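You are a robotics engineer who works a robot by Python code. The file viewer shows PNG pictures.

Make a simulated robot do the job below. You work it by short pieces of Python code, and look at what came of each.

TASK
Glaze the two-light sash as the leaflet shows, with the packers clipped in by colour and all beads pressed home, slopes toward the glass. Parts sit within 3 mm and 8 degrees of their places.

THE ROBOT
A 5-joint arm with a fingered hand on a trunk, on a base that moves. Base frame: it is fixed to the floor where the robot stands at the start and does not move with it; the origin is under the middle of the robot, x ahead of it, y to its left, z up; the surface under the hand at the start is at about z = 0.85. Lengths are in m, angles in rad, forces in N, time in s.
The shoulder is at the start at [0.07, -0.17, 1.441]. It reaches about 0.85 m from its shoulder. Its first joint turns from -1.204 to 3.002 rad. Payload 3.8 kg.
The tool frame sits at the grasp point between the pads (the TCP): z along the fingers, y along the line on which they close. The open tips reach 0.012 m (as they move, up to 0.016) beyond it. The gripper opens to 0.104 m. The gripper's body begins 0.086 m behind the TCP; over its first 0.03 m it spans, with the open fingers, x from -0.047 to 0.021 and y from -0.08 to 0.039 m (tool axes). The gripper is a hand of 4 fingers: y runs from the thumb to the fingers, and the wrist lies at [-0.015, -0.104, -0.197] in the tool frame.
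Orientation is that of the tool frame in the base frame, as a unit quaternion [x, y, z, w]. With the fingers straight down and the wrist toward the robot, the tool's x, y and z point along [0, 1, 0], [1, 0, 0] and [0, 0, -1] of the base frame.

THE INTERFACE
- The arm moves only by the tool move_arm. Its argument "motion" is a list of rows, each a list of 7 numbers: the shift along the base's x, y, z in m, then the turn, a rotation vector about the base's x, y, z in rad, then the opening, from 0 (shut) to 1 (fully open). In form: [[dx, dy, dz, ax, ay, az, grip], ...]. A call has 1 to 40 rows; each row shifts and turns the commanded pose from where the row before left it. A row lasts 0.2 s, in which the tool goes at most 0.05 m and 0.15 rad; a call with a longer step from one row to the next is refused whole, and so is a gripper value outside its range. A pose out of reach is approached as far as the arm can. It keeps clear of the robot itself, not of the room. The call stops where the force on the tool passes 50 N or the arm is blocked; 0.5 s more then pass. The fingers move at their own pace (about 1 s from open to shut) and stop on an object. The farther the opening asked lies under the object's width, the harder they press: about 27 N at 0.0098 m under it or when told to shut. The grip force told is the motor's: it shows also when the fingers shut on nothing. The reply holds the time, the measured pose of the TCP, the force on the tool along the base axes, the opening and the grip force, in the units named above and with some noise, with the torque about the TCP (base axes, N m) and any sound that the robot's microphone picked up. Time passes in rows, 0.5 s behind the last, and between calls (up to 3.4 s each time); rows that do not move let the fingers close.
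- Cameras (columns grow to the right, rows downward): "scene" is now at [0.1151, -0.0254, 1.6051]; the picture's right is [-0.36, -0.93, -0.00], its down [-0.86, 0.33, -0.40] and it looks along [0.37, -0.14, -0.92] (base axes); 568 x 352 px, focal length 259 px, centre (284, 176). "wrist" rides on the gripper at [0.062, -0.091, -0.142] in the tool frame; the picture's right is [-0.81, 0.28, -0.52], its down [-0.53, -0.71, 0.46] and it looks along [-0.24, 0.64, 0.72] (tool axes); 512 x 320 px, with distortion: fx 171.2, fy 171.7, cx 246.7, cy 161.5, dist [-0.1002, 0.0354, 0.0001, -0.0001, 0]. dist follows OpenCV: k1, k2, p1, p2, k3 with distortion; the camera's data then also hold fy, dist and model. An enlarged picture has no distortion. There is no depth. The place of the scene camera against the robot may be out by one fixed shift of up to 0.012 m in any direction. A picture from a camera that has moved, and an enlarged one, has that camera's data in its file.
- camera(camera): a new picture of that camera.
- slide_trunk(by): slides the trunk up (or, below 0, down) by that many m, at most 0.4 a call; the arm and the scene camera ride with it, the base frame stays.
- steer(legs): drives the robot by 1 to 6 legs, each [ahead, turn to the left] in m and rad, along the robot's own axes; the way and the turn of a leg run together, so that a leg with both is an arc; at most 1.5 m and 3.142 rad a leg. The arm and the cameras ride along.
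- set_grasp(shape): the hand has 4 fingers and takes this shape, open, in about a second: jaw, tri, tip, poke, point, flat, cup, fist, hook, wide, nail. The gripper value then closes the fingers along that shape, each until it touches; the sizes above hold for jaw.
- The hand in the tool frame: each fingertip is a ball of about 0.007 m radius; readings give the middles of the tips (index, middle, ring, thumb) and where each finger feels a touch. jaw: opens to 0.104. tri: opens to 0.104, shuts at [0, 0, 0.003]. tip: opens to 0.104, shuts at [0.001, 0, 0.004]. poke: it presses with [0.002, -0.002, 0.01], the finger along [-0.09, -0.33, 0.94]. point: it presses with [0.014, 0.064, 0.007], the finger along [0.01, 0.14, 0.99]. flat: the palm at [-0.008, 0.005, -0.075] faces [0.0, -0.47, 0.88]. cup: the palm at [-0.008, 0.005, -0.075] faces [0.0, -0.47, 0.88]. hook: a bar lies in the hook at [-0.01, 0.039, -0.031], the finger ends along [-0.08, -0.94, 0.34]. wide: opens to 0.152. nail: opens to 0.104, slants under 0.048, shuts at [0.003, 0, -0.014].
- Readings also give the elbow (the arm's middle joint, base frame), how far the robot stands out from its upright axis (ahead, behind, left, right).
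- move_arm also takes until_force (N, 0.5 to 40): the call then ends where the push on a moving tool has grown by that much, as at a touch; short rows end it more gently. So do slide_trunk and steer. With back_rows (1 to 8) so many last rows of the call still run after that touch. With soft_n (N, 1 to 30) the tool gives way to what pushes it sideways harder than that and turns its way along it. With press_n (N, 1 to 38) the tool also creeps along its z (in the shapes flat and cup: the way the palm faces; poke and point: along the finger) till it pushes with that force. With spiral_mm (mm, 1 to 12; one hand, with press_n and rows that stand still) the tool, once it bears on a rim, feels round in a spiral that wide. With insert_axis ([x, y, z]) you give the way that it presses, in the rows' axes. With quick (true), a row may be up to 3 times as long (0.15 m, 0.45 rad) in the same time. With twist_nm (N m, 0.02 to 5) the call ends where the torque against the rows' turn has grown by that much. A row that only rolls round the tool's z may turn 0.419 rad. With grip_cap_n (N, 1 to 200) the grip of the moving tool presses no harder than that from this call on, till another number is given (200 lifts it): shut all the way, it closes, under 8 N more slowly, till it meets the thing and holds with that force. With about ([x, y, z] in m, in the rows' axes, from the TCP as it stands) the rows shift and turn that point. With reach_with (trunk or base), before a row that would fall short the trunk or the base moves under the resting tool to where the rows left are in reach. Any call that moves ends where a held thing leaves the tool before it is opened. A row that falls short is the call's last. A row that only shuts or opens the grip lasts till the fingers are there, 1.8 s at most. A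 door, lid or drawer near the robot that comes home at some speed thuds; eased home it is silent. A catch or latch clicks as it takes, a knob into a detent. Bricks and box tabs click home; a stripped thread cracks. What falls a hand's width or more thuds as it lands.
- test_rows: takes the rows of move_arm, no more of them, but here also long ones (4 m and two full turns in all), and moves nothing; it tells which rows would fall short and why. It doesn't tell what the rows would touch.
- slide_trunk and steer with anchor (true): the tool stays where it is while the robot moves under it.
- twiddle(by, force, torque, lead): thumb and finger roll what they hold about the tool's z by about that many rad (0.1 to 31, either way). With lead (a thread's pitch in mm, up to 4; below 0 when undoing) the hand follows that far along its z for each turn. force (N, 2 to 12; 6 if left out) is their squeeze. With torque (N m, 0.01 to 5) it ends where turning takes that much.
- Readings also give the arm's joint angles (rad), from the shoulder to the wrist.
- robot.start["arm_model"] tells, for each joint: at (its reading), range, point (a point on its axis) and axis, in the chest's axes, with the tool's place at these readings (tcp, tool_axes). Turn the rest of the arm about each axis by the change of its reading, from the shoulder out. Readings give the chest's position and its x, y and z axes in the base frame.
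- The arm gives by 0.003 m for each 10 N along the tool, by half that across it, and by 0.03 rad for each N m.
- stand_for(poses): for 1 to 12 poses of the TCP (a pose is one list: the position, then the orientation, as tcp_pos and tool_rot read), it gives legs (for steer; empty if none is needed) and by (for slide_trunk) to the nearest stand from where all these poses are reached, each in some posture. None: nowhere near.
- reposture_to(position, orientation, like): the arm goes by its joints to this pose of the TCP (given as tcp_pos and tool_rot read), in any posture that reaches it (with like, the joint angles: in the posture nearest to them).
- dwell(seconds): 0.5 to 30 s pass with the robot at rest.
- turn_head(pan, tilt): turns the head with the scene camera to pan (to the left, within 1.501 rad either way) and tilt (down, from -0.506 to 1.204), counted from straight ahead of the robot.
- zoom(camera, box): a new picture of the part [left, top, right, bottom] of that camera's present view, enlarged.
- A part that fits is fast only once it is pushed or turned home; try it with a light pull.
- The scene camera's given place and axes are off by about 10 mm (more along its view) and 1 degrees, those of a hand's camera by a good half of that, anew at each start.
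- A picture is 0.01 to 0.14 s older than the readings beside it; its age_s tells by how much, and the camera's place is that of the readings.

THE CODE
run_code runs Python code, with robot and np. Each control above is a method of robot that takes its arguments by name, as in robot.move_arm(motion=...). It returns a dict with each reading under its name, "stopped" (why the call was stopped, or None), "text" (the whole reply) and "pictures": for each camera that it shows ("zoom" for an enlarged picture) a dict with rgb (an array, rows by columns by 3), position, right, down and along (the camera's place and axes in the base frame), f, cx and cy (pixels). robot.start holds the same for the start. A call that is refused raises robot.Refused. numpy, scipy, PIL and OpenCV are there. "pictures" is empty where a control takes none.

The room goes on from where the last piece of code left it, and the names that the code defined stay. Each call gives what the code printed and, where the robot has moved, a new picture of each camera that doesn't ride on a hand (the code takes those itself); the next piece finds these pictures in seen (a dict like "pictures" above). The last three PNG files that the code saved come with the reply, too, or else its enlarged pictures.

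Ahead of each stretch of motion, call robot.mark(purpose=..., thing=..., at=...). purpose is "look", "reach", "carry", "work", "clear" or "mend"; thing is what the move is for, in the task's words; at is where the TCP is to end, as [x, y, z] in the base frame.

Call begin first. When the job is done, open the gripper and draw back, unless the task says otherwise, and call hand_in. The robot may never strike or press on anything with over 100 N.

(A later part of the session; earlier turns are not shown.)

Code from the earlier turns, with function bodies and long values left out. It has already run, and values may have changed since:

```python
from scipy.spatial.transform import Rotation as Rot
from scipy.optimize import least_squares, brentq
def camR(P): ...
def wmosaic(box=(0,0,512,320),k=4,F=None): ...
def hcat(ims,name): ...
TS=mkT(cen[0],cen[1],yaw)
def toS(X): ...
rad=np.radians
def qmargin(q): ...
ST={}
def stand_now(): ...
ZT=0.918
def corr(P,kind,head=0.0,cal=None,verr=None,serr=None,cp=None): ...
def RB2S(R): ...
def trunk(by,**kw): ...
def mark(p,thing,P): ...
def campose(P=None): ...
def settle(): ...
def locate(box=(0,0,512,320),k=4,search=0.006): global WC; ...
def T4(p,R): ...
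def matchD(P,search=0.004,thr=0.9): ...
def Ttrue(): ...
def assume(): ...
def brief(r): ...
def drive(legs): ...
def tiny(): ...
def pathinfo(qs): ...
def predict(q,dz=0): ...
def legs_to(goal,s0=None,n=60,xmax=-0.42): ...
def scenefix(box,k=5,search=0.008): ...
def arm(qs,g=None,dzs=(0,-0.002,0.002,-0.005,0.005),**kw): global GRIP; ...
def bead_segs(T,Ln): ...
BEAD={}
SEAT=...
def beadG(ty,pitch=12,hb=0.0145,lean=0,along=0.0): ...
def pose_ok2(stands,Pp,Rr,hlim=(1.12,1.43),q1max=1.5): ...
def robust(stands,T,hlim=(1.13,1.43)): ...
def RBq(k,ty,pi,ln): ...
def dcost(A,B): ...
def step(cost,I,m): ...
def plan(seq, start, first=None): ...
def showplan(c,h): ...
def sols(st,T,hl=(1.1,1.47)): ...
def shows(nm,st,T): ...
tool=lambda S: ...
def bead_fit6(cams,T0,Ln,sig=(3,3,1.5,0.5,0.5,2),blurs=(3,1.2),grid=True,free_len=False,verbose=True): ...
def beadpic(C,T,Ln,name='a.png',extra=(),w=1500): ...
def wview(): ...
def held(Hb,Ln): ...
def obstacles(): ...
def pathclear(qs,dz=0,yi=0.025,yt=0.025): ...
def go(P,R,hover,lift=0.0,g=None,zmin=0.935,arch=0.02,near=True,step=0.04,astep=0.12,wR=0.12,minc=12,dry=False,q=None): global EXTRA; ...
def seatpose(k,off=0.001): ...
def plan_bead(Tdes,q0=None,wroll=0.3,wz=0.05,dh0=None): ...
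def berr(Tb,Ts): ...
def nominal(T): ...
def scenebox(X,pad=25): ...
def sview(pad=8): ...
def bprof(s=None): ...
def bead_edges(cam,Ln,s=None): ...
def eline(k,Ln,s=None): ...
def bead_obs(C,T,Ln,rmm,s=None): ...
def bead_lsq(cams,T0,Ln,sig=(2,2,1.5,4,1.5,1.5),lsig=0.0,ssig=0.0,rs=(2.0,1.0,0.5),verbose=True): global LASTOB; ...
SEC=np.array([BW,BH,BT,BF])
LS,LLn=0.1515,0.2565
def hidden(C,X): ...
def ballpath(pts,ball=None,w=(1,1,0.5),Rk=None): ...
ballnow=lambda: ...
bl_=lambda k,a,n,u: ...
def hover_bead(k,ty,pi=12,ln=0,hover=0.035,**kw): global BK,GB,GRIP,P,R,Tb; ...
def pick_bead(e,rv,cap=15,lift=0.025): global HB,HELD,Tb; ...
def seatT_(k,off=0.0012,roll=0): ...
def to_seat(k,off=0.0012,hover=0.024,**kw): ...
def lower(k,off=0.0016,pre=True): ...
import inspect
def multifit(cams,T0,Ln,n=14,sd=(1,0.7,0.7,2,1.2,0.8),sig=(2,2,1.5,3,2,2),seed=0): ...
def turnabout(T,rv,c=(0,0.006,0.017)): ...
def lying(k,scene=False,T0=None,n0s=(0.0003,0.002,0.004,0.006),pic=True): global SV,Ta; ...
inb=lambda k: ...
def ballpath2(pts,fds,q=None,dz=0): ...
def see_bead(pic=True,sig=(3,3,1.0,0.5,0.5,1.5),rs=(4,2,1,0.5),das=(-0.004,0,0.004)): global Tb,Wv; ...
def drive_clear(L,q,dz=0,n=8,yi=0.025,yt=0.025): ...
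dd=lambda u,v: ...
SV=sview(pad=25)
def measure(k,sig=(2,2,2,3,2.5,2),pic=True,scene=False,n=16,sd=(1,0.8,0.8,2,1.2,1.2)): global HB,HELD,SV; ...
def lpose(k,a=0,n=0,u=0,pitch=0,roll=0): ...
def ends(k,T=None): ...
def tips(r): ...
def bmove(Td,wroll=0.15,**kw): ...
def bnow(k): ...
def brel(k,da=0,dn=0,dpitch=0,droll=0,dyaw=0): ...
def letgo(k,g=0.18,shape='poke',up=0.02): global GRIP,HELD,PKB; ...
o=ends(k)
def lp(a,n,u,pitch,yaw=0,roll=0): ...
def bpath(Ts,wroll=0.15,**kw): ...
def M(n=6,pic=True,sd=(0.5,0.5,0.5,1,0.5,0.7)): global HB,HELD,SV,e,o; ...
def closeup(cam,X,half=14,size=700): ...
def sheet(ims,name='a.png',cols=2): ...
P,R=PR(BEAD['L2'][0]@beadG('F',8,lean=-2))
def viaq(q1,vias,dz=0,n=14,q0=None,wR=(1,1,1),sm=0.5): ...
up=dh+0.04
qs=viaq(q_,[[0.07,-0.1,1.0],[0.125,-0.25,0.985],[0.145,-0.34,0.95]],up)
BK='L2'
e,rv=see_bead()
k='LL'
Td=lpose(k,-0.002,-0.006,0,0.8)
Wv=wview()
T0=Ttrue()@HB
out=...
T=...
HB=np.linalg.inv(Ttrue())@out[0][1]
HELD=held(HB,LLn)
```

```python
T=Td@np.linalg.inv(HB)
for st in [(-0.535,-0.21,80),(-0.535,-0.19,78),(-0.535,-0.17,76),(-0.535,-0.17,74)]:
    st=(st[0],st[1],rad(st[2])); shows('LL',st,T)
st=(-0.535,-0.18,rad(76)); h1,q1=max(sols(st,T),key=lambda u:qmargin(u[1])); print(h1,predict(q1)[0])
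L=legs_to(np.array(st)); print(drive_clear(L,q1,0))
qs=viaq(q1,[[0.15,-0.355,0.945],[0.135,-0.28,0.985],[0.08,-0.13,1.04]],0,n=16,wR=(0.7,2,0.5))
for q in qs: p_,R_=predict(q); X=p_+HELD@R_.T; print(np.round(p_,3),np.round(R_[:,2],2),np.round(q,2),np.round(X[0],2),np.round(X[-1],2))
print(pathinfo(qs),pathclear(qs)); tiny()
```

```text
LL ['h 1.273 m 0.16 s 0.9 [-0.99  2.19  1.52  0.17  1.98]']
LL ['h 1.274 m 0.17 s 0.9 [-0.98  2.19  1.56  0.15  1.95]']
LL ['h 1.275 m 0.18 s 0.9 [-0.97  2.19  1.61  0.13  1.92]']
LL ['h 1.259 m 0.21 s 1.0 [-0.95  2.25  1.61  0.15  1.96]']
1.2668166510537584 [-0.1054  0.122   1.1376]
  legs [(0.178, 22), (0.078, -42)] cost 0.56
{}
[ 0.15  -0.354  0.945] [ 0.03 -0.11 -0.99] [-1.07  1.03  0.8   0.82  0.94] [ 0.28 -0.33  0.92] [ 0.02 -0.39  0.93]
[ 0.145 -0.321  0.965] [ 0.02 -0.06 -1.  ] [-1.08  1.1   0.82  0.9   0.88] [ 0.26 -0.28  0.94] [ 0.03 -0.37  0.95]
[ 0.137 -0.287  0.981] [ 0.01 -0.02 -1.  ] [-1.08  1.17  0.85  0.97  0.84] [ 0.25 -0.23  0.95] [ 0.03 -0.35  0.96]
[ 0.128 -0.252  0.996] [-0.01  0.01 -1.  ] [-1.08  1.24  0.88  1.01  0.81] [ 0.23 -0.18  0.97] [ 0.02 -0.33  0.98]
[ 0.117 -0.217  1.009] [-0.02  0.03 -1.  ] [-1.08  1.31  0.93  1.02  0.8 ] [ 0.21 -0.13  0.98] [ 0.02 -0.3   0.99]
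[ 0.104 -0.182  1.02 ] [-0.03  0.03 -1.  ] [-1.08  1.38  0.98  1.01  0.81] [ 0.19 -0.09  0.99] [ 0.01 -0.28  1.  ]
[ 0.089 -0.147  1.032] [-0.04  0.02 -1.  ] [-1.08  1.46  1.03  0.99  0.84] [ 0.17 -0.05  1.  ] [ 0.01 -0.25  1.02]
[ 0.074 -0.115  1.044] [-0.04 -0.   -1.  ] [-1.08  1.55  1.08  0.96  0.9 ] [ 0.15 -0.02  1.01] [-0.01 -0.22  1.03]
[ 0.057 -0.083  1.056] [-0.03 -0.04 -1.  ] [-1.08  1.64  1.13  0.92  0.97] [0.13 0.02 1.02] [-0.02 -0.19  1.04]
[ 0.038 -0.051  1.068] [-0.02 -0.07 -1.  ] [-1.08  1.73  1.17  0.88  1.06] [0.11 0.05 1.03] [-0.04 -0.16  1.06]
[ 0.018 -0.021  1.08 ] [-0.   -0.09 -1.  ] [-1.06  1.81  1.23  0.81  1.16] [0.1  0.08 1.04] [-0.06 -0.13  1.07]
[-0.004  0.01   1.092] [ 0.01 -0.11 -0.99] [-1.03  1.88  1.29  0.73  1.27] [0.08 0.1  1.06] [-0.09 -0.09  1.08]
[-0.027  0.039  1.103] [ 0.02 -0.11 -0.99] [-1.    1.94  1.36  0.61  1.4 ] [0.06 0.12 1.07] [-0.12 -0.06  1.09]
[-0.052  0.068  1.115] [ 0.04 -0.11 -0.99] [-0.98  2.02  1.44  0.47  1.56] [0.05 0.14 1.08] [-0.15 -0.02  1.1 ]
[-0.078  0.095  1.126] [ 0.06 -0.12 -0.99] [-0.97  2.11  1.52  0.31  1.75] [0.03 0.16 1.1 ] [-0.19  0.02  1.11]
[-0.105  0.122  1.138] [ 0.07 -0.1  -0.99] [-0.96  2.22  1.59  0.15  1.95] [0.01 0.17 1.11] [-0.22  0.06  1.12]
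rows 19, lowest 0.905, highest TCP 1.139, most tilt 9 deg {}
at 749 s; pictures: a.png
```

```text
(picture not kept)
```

```python
mark('carry','long bead',T[:3,3]); r=arm(qs,step=0.035,astep=0.11); tips(r)
r=drive(L); tips(r); assume(); e=berr(Ttrue()@HB,SEAT[k])
q,dh=plan_bead(lp(-0.002,-0.006,0,0.8),wroll=0.5,wz=0.02); print(np.round(q,2),ST['cp'][2]+dh)
Wv=wview(); out=multifit([Wv],Ttrue()@HB,LLn,n=10,sd=(1,0.7,0.7,1.5,0.8,1.2),sig=(2,2,2,3,2.5,2.5)); print([round(o[0]) for o in out[:4]]); berr(out[0][1],SEAT[k]); beadpic(Wv,out[0][1],LLn)
```

```text
t 754.0 [-0.107   0.1212  1.1372] F [-0.6, 0.3, -1.0] w 0.0069 ff 15 h 1.4787
  tips i [8.5 9.8 3. ] m [-9.5  8.1  3.9] t [ -0.2 -11.9   3.3] di 1.7 touch [[7.9, 5.5, 3.9], [-9.1, 3.9, 4.3], [0.2, -6.7, 4.8]]
t 757.9 [0.0059 0.1941 1.1383] F [-0.9, 0.0, -1.2] w 0.0068 ff 15 h 1.4778
  stand -0.533 -0.180 74.9
  tips i [7.7 9.3 4. ] m [-8.   7.6  4.5] t [ -0.2 -11.9   3.3] di 1.7 touch [[8.9, 5.4, 3.9], [-7.1, 4.1, 6.3], [0.0, -7.9, 4.4]]
  bead vs seat: along -6.6, off wall 4.2, up 210.3 mm; roll -0.1 pitch -0.84 yaw -0.88
  plan: err mm [0. 0.] deg [ 0.  0. -0.] dh -0.2192 s 1.0
[-0.95  2.26  1.59  0.16  1.98] 1.2586310171634645
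[106, 106, 106, 102]
  bead vs seat: along -6.0, off wall 4.1, up 209.6 mm; roll -0.7 pitch -1.30 yaw 1.03
at 758 s; pictures: scene, a.png
```

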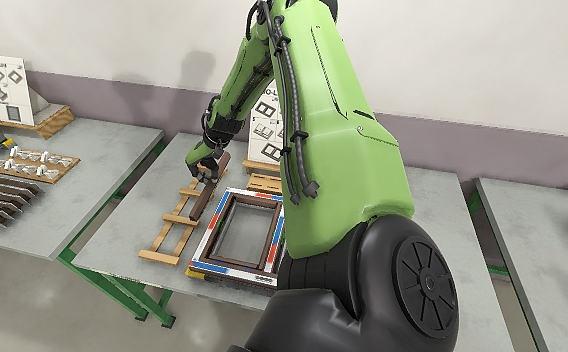

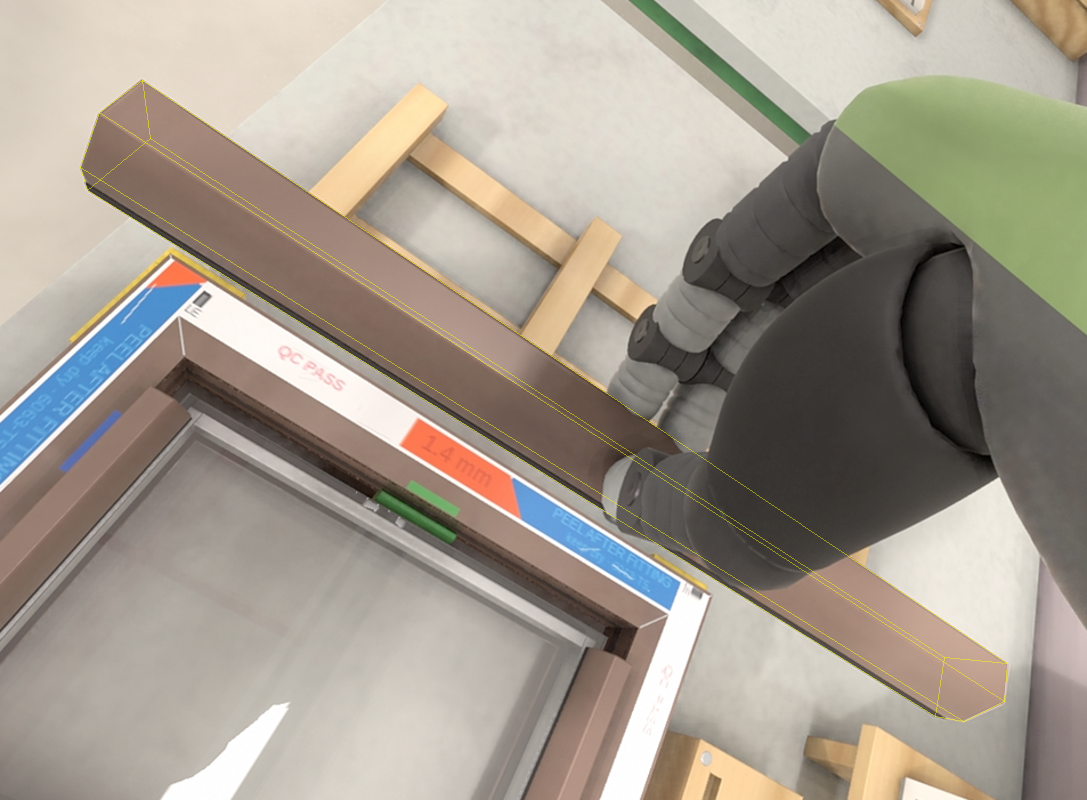

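```python
HB=np.linalg.inv(Ttrue())@out[0][1]; HELD=held(HB,LLn)
for kw in (dict(da=0.004),dict(dn=0.004),dict(droll=-2)):
    print(kw); plan_bead(brel(k,**kw),wroll=2,wz=0.001)
q,dh=plan_bead(lp(-0.002,-0.008,0,0.6,roll=0),wroll=1,wz=0.02); print(np.round(q,2)); r=arm([q],step=0.008); assume()
r=trunk(0.042-bnow(k)['u']); tips(r); M(8)
```

```text
{'da': 0.004}
  plan: err mm [0. 0.] deg [ 0.  0. -0.] dh -0.0010 s 0.9
{'dn': 0.004}
  plan: err mm [-0. -0.] deg [-0. -0.  0.] dh 0.0035 s 0.9
{'droll': -2}
  plan: err mm [0. 0.] deg [ 0.  0. -0.] dh -0.0048 s 0.9
  plan: err mm [0. 0.] deg [ 0.  0. -0.] dh -0.2125 s 0.9
[-0.98  2.29  1.59  0.13  2.02]
t 758.8 [-0.0012  0.2055  1.1401] F [0.2, 0.3, -0.4] w 0.0059 ff 15 h 1.4804
t 761.3 [-0.0002  0.2064  0.971 ] F [-0.4, 0.7, -0.4] w 0.0060 ff 15 h 1.3099
  tips i [ 8.5 10.4  3.8] m [-8.   7.6  4.5] t [ -0.2 -11.9   3.3] di 2.8 touch [[9.6, 5.2, 4.7], [-7.2, 3.9, 6.0], [0.2, -7.6, 4.8]]
true TCP [0.0011 0.2026 0.9706] n 19 med 0.10, fix mm [ 0.2 -4.2 -0.6] mrad [-0.1  0.1  0.6] sd [0.4 0.4 0.4]
scene fix n 102 med 0.03, fix mm [ 0.6  1.3 -0.1] mrad [ 0.7 -0.2 -0.2] sd [0.9 1.4 1.3]
  scores [79, 75, 66, 64]
  bead vs seat: along 0.2, off wall -2.8, up 42.5 mm; roll -1.2 pitch -1.13 yaw -0.25
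  ends (toward far, off wall, up): near [-0.2 -3.3 45.1] far [-0.2 -2.2 40. ] roll -1.2
at 761 s; pictures: scene, a.png
```

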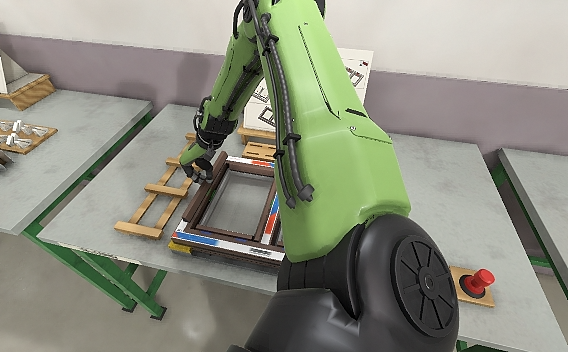

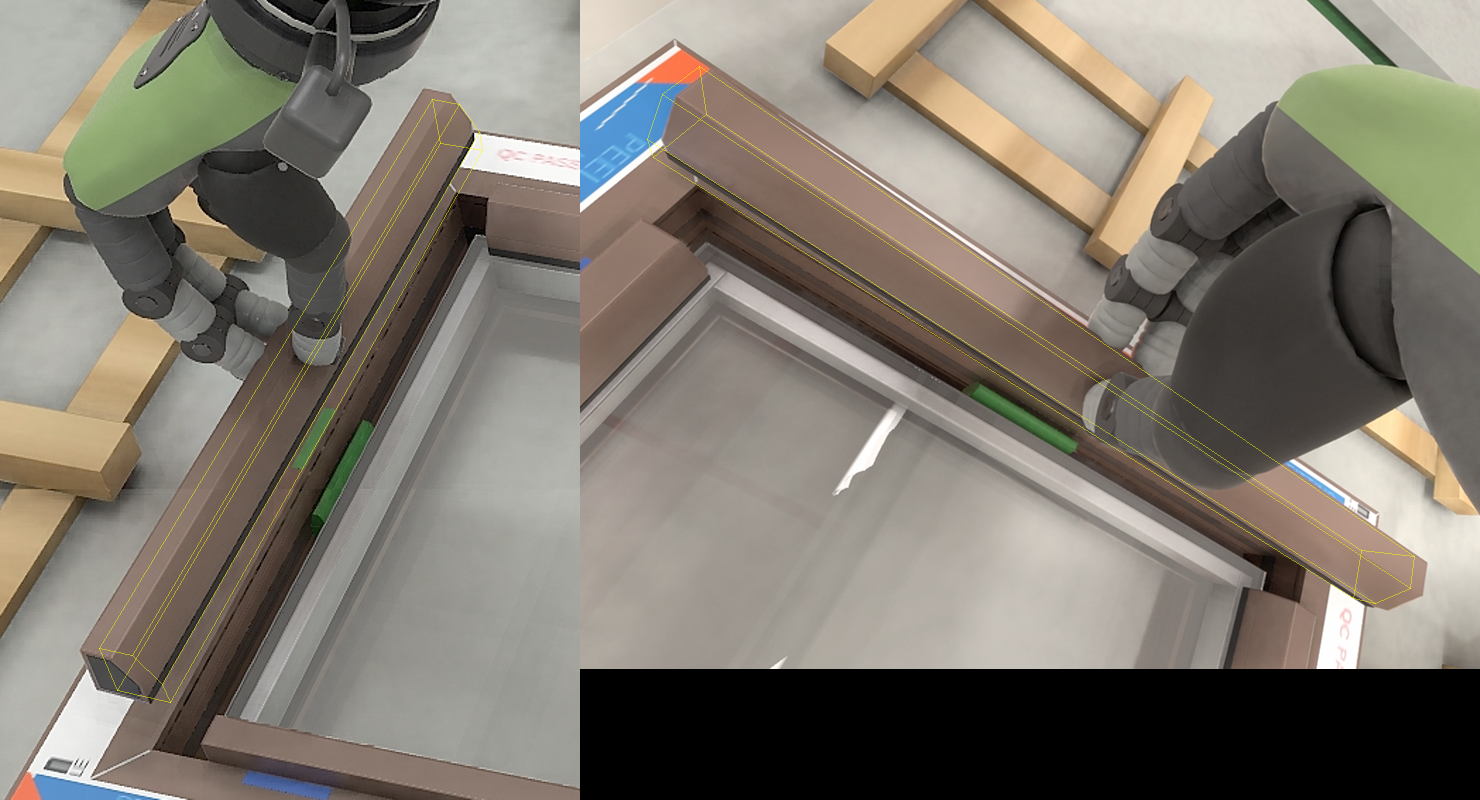

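```python
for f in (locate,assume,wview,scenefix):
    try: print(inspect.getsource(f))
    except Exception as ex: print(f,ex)
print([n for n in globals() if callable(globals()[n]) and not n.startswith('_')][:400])
tiny()
```

```text
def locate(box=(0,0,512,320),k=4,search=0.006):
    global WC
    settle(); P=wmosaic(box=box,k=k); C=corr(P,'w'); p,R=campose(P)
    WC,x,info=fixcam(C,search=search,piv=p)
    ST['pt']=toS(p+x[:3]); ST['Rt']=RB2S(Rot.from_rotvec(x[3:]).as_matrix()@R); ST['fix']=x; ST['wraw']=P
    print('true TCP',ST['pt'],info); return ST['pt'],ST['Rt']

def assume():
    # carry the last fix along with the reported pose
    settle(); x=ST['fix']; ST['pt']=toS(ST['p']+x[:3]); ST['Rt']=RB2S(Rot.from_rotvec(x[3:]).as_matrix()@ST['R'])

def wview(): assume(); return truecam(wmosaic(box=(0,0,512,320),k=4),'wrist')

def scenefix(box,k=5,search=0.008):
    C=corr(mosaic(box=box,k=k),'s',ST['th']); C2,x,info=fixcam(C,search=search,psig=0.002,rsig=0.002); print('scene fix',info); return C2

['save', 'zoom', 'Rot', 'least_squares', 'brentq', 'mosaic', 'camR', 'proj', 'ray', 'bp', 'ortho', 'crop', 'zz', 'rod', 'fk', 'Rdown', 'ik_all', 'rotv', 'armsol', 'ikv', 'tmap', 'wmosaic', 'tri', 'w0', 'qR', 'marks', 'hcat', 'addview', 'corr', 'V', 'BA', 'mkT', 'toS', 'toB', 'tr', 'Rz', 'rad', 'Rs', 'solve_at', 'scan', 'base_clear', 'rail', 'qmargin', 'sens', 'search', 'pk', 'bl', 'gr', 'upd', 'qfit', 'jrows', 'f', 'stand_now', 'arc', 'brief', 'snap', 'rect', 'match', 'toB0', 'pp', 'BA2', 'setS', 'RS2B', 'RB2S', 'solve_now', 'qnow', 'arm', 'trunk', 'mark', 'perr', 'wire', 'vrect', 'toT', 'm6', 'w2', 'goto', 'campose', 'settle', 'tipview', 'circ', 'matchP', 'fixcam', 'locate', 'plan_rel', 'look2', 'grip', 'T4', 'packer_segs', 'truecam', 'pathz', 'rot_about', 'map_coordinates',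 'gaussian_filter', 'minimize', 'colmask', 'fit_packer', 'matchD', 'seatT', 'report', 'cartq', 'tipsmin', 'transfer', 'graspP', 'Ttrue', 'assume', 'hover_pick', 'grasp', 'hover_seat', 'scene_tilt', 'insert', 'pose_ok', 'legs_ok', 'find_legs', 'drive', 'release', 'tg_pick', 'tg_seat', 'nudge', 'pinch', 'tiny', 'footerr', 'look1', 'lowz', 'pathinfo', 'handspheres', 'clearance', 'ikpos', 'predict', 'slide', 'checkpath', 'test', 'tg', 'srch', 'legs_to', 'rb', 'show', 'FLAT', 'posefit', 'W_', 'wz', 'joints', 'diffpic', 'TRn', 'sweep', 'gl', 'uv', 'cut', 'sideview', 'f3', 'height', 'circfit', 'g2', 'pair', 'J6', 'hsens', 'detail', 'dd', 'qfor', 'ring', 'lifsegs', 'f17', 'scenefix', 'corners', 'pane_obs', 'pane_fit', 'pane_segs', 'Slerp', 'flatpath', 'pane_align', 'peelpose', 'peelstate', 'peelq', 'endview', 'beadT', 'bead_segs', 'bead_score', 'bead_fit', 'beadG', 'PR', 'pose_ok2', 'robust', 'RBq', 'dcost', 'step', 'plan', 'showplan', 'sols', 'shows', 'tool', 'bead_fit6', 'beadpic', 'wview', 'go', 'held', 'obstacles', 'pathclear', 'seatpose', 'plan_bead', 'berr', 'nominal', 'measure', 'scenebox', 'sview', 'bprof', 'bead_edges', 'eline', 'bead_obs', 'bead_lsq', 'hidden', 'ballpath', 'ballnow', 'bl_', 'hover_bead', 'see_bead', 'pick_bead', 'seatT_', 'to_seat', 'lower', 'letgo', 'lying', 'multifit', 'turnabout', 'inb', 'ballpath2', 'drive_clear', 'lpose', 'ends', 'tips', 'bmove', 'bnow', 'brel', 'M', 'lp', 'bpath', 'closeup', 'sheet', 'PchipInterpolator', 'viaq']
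at 761 s; pictures: a.png
```

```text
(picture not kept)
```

```python
tiny()
```

```text
at 761 s; pictures: a.png
```

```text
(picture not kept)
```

```python
def locate2(marks,psig=0.0012,rsig=0.0015):
    global WC
    settle(); Pm=wmosaic(box=(0,0,512,320),k=4); C=corr(Pm,'w'); p,R_=campose(Pm)
    def app(x):
        Q=Rot.from_rotvec(x[3:]).as_matrix(); D=dict(C); Rc=Q@camR(C); D.update(position=p+Q@(C['position']-p)+x[:3],right=Rc[:,0],down=Rc[:,1],along=Rc[:,2]); return D
    x0=np.r_[TS[:3,:3]@[0.0003,0.0006,-0.0005],TS[:3,:3]@[-0.0003,0,-0.001]]; x=x0.copy()
    for rmm in (3,1.5,0.8):
        D=app(x); m=matchD(D,search=0.003 if rmm>2 else 0.002); ob=[]
        for j in marks:
            Ln=LS if j[0] in 'NF' else LLn; T=SEAT[j]@T4([0,0.0003,0.0003],np.eye(3))
            for o_ in bead_obs(D,T,Ln,rmm,SEC): ob.append((o_[2],np.array(eline(o_[1],Ln,SEC))@T[:3,:3].T+T[:3,3],o_[3]))
        uv=np.array([o_[0] for o_ in ob]); Lr=np.array([o_[1] for o_ in ob]); wt=np.array([o_[2] for o_ in ob])
        if len(m): X=np.array([k_[1] for k_ in m]); uv2=np.array([k_[2] for k_ in m]); Wt=np.array([k_[3] for k_ in m])
        rays=lambda D,uv:np.c_[(uv[:,0]-D['cx'])/D['f'],(uv[:,1]-D['cy'])/D['f'],np.ones(len(uv))]@np.array([D['right'],D['down'],D['along']])
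        def res(x):
            D=app(x); d=rays(D,uv)@TS[:3,:3]; n_=np.cross(d,Lr[:,1]-Lr[:,0]); r=[0.5*wt*np.sum(n_*(Lr[:,0]-toS(D['position'])),1)/np.linalg.norm(n_,axis=1)/(0.0002*max(rmm,1))]
            if len(m): d=rays(D,uv2); Y=toS(D['position']+d*((ZT-D['position'][2])/d[:,2])[:,None])[:,:2]; r.append(np.einsum('nij,nj->ni',Wt,Y-X).ravel()*0.6)
            return np.concatenate(r+[(x-x0)[:3]/psig,(x-x0)[3:]/rsig])
        s_=least_squares(res,x,loss='cauchy',x_scale=0.001); x=s_.x
    WC=app(x); ST['pt']=toS(p+x[:3]); ST['Rt']=RB2S(Rot.from_rotvec(x[3:]).as_matrix()@R_); ST['fix']=x
    print('true TCP',np.round(ST['pt'],4),'n',len(m),len(ob),'med %.2f'%np.median(np.abs(s_.fun[:len(ob)])),'fix',np.round(TS[:3,:3].T@x[:3]*1000,1),np.round(TS[:3,:3].T@x[3:]*1000,1))
MARKS=['NL','FL']
def M(n=6,pic=True,sd=(0.7,0.5,0.5,1,0.5,0.7),thr=90):
    global e,o,HB,HELD,SV
    locate2(MARKS); SV=sview(pad=15); T0=Ttrue()@HB; out=multifit([WC,SV],T0,LLn,n=n,sd=sd,sig=(2,2,2,3,2.5,2))
    if out[0][0]<thr:
        for rv in ([0,0.8,-2],[0,-0.8,2],[0,1.5,-4],[0,-1.5,4],[0,-0.8,-2],[0,0.8,2]): out+=multifit([WC,SV],turnabout(T0,rv),LLn,n=5,sd=(2,0.7,0.7,1.5,0.8,0.7),sig=(3,3,3,3,3,3))
        out.sort(key=lambda o:-o[0])
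    print('  scores',[round(o[0]) for o in out[:4]]); T=out[0][1]; HB=np.linalg.inv(Ttrue())@T; HELD=held(HB,LLn); e=berr(T,SEAT[k]); o=ends(k)
    if pic: hcat([beadpic(SV,T,LLn,None,w=800),beadpic(WC,T,LLn,None,w=900,extra=sum([bead_segs(SEAT[j],LS if j[0] in 'NF' else LLn) for j in MARKS],[]))],'a.png')
M(24,sd=(2.5,1,1,1.5,1,1),thr=130)
```

```text
true TCP [0.001  0.2068 0.9697] n 12 123 med 0.48 fix [ 0.1  0.  -1.5] [-0.3  0.1  0.1]
scene fix n 103 med 0.03, fix mm [ 0.6  1.3 -0.1] mrad [ 0.7 -0.2 -0.2] sd [0.9 1.4 1.3]
  scores [166, 162, 162, 144]
  bead vs seat: along -0.7, off wall -7.3, up 43.8 mm; roll -1.4 pitch 0.37 yaw -1.08
  ends (toward far, off wall, up): near [ 0.7 -9.7 43. ] far [ 0.7 -4.8 44.6] roll -1.4
at 761 s; pictures: a.png
```

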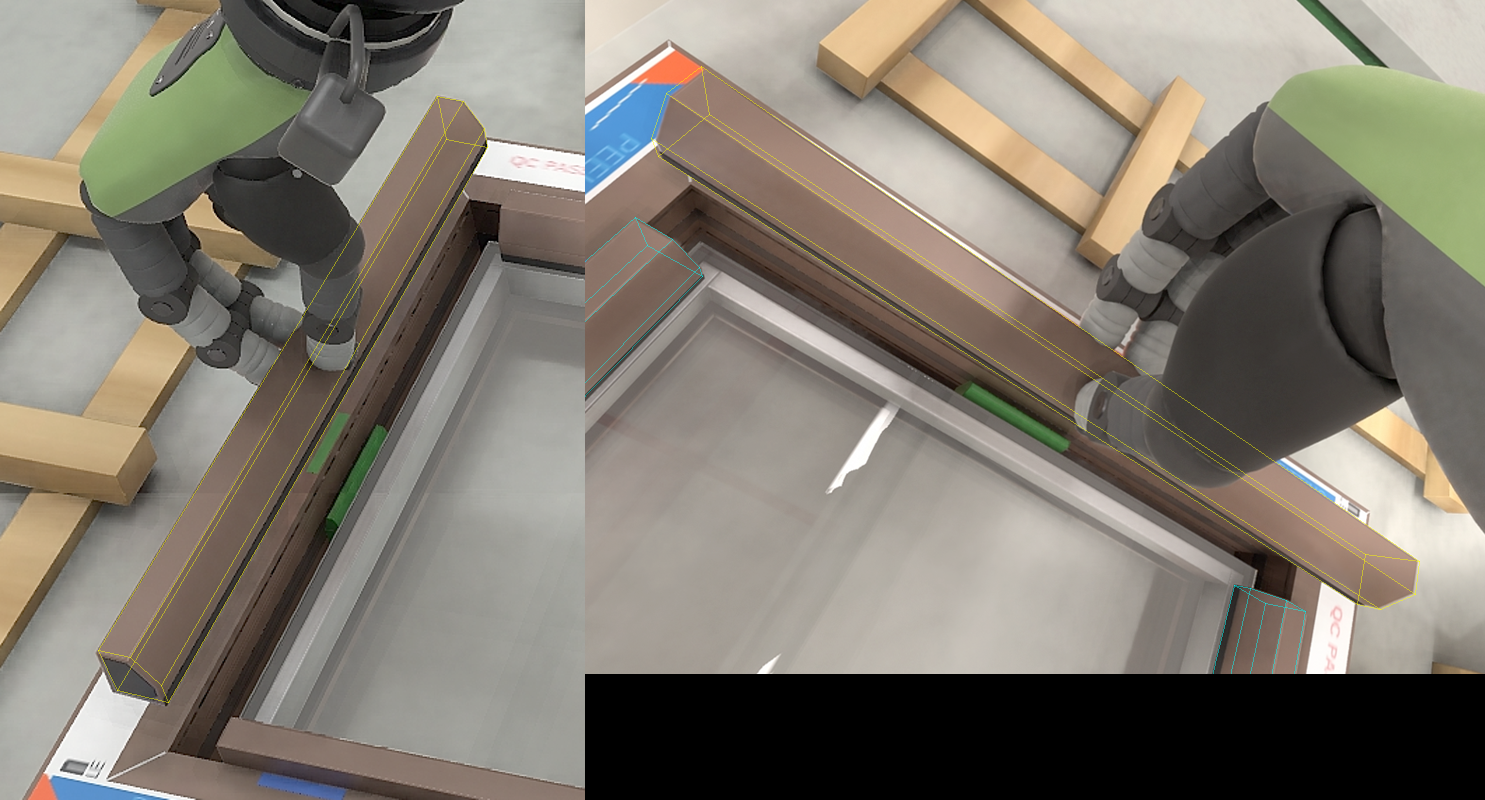

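```python
def tips(r):
    t=np.array(r['fingertips'])*1000; print('  di %.1f'%(t[0][1]-t[1][1]),'touches on the bead',[np.round((np.linalg.inv(HB)@np.r_[x,1])[:3]*1000,1).tolist() for x in r['touch'] if x])
tips(r); mark('work','long bead',(lpose(k,0,0,0.007)@np.linalg.inv(HB))[:3,3])
r=trunk(0.0188-e[2],until_force=3); M(8,thr=120); tips(r)
```

```text
di 2.8 touches on the bead [[9.2, -1.0, 15.7], [-7.7, -0.3, 15.1], [-0.8, 11.2, 17.9]]
t 763.8 [-0.0011  0.2063  0.9463] F [-0.7, -0.2, 0.6] w 0.0072 ff 15 h 1.2833 the force on the tool changed by as much as was asked; the c
true TCP [0.0014 0.2073 0.9453] n 28 104 med 0.26 fix [ 0.1  0.4 -1. ] [ 0.9  0.8 -0.4]
scene fix n 100 med 0.03, fix mm [ 0.3  1.4 -0.1] mrad [ 0.7 -0.3 -0.2] sd [0.8 1.4 1.4]
  scores [127, 118, 117, 109]
  bead vs seat: along -2.7, off wall -7.4, up 18.6 mm; roll 0.2 pitch 1.51 yaw -5.91
  ends (toward far, off wall, up): near [  3.4 -20.6  15.2] far [ 1.9  5.8 22. ] roll 0.2
  di 3.6 touches on the bead [[10.1, -0.7, 16.8], [-8.3, 0.1, 17.6], [-1.1, 12.0, 19.5]]
at 764 s; pictures: scene, a.png
```

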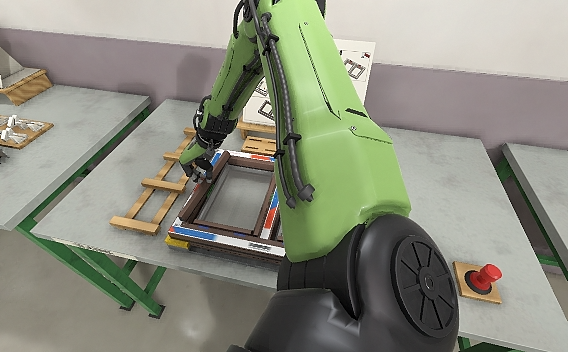

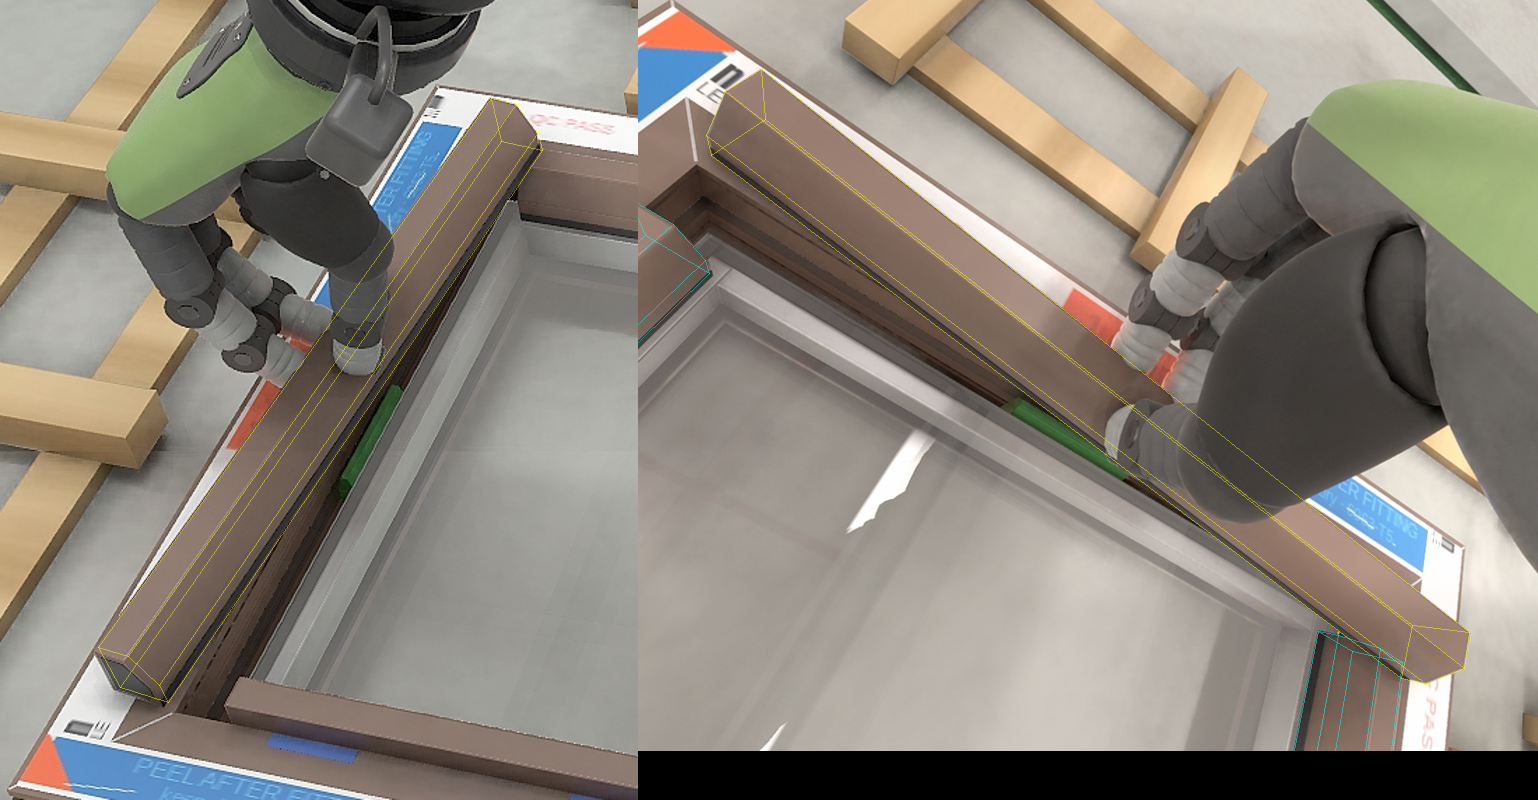

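```python
mark('mend','long bead',(lp(-0.002,-0.009,0.0175,0.5,-2.4)@np.linalg.inv(HB))[:3,3])
Ts=[lp(0.002,-0.008,0.0208,-1.5,-5.3,0),lp(-0.001,-0.009,0.0208,-0.6,-2.4,0),lp(-0.002,-0.009,0.018,0.0,-2.4,0)]
q=None
for T_ in Ts: q,dh=plan_bead(T_,q0=q,wroll=0.15,wz=3,dh0=0); print(np.round(q,2))
r=bpath(Ts); M(10,thr=125); tips(r)
```

```text
plan: err mm [0. 0.] deg [ 0.  0. -0.] dh -0.0000 s 0.9
[-0.97  2.28  1.6   0.13  2.01]
  plan: err mm [0. 0.] deg [ 3.1  0.  -0. ] dh -0.0000 s 1.0
[-1.    2.33  1.54  0.23  2.02]
  plan: err mm [0. 0.] deg [ 4.9  0.1 -0. ] dh -0.0000 s 1.0
[-1.02  2.35  1.51  0.27  2.04]
  plan: err mm [0. 0.] deg [ 0.  0. -0.] dh -0.0000 s 0.9
  plan: err mm [0. 0.] deg [ 3.1  0.  -0. ] dh -0.0000 s 1.0
  plan: err mm [0. 0.] deg [ 4.9  0.1 -0. ] dh -0.0000 s 1.0
t 765.1 [-0.0042  0.2091  0.9454] F [-1.0, -0.3, -0.9] w 0.0073 ff 14 h 1.2810
  di 1.1 touches on the bead [[10.4, -0.3, 17.6], [-8.1, -1.6, 17.7], [-2.2, 11.6, 19.4]]
true TCP [-0.0025  0.2104  0.9445] n 14 111 med 0.48 fix [ 0.9 -0.1 -0.9] [-0.2  0.1  1. ]
scene fix n 88 med 0.03, fix mm [0.3 1.2 0.1] mrad [ 0.7 -0.2 -0.2] sd [0.8 1.4 1.3]
  scores [166, 164, 160, 149]
  bead vs seat: along 3.9, off wall -10.3, up 19.7 mm; roll -1.4 pitch -0.41 yaw 1.00
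  ends (toward far, off wall, up): near [-3.9 -8.1 20.6] far [ -3.9 -12.6  18.9] roll -1.4
  di 1.1 touches on the bead [[8.5, -1.3, 15.4], [-10.0, -1.4, 15.5], [-3.3, 11.1, 18.6]]
at 765 s; pictures: scene, a.png
```

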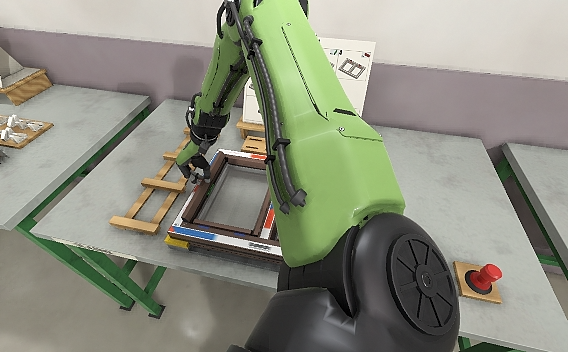

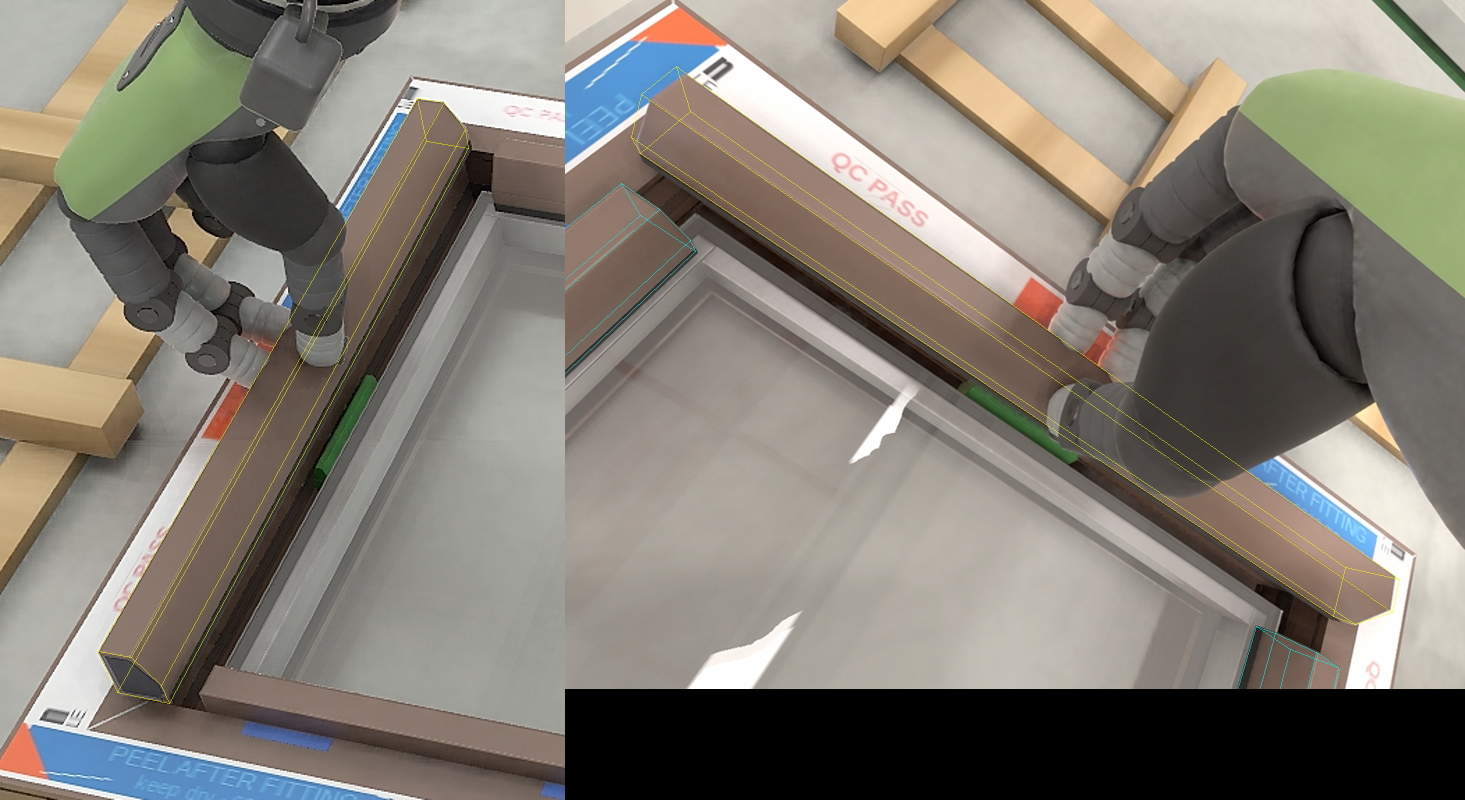

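```python
mark('work','long bead',(lpose(k,0,0,0.007)@np.linalg.inv(HB))[:3,3])
r=bpath([lp(-0.003,-0.008,0.0172,0.4,0.7,-1.4),lp(-0.0025,0.0022,0.0168,0.5,0,-3)],until_force=5); M(10,thr=125); tips(r)
```

```text
plan: err mm [-0. -0.] deg [-0. -0.  0.] dh 0.0000 s 1.0
  plan: err mm [-0. -0.] deg [-1.7 -0.   0. ] dh 0.0000 s 0.9
t 767.0 [-0.001   0.1963  0.945 ] F [1.1, 3.5, -0.4] w 0.0065 ff 15 h 1.2852
  di 1.0 touches on the bead [[7.6, -0.6, 14.8], [-10.0, -1.6, 14.1], [-3.2, 10.8, 18.2]]
true TCP [-0.0012  0.1981  0.9428] n 38 121 med 0.45 fix [ 0.9  0.9 -0.7] [ 0.2 -0.1  0.3]
scene fix n 132 med 0.04, fix mm [ 0.7  1.6 -0.2] mrad [ 0.5 -0.4 -0.2] sd [0.8 1.3 1.3]
  scores [150, 147, 145, 144]
  bead vs seat: along 2.2, off wall 1.1, up 16.1 mm; roll -2.0 pitch -1.02 yaw 0.22
  ends (toward far, off wall, up): near [-2.2  1.6 18.4] far [-2.3  0.6 13.8] roll -2.0
  di 1.0 touches on the bead [[8.1, -0.3, 16.7], [-9.5, -1.3, 16.4], [-2.5, 11.3, 19.8]]
at 767 s; pictures: scene, a.png
```

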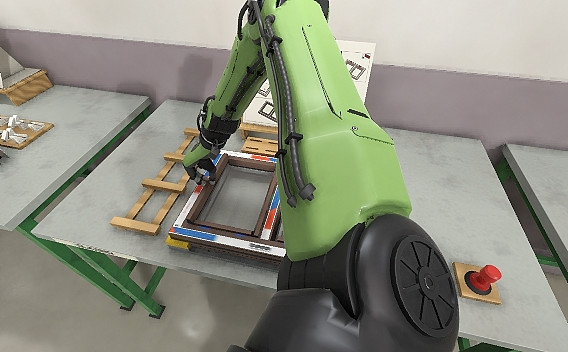

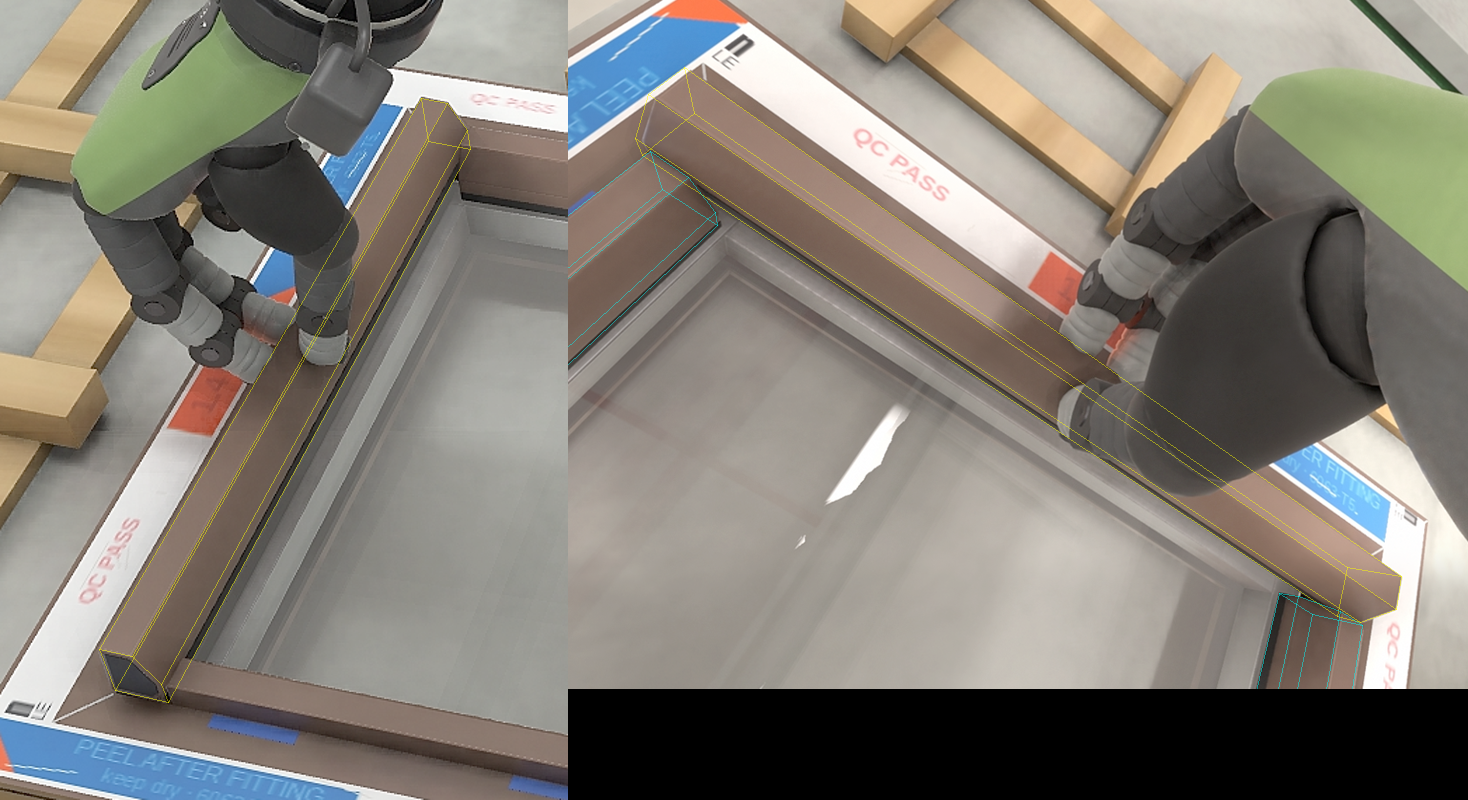

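```python
r=trunk(-0.0052,until_force=6); M(8,False,thr=110); tips(r)
if o['far'][2]<12 and min(o['near'][1],o['far'][1])>-0.6:
    q,dh=plan_bead(brel(k,da=0.0016-o['far'][0]/1000),wroll=1,wz=1); r=arm([q],step=0.002,until_force=4); M(8,thr=110); tips(r)
else: M(3)
```

```text
t 767.9 [-0.0029  0.198   0.9388] F [1.2, 3.8, 0.9] w 0.0062 ff 15 h 1.2795
true TCP [-0.0013  0.1981  0.938 ] n 40 119 med 0.46 fix [ 0.9  0.8 -0.8] [ 0.7  0.1 -1. ]
scene fix n 131 med 0.05, fix mm [ 0.4  1.5 -0.5] mrad [ 0.4 -0.5 -0.3] sd [0.8 1.3 1.3]
  scores [166, 165, 165, 164]
  bead vs seat: along 2.1, off wall 0.7, up 10.7 mm; roll -1.4 pitch -2.38 yaw 0.08
  ends (toward far, off wall, up): near [-2.  1. 16.] far [-2.2  0.5  5.3] roll -1.4
  di 0.3 touches on the bead [[7.6, -0.0, 16.1], [-9.9, -0.7, 16.6], [-1.3, 11.0, 19.8]]
  plan: err mm [0. 0.] deg [ 0.2  0.1 -0. ] dh 0.0001 s 0.9
t 768.9 [0.0008 0.1966 0.9383] F [-0.7, 3.3, -0.2] w 0.0067 ff 14 h 1.2772
true TCP [0.0011 0.1983 0.9376] n 38 118 med 0.48 fix [ 0.2  1.  -0.5] [-0.  -0.1 -0.6]
scene fix n 135 med 0.03, fix mm [0.1 1.2 0. ] mrad [ 0.6 -0.4 -0.3] sd [0.8 1.3 1.3]
  scores [163, 163, 163, 157]
  bead vs seat: along 0.6, off wall 0.4, up 10.1 mm; roll -3.0 pitch -2.32 yaw 0.00
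  ends (toward far, off wall, up): near [-0.5  0.5 15.3] far [-0.7  0.2  5. ] roll -3.0
  di 0.8 touches on the bead [[7.8, 0.2, 16.5], [-7.3, 0.1, 16.3], [-1.2, 10.3, 20.8]]
at 769 s; pictures: scene, a.png
```

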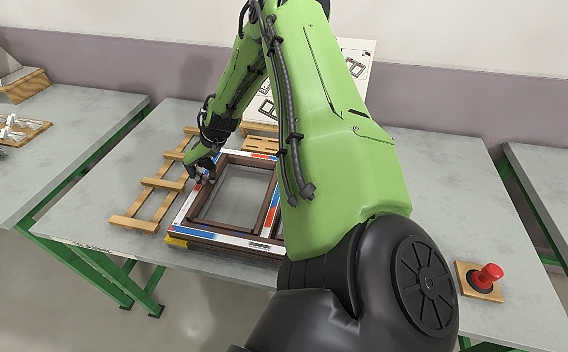

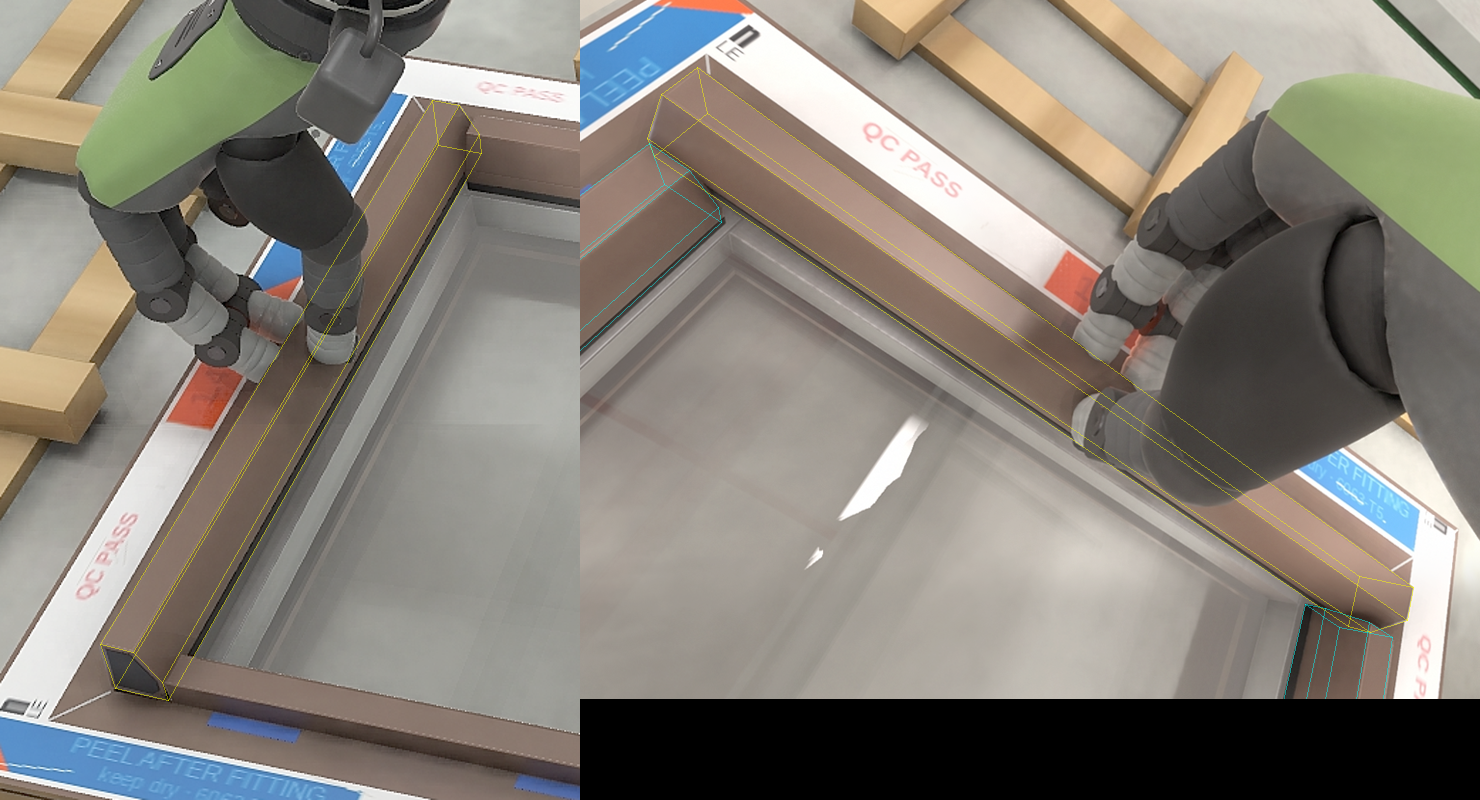

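```python
sheet([closeup('wrist',[-0.128,0.195,0.92],22,850),closeup('scene',[-0.128,0.195,0.92],12,850),closeup('wrist',[0.128,0.195,0.92],16,850),closeup('scene',[0.128,0.195,0.92],10,850)])
```

```text
at 769 s; pictures: a.png
```

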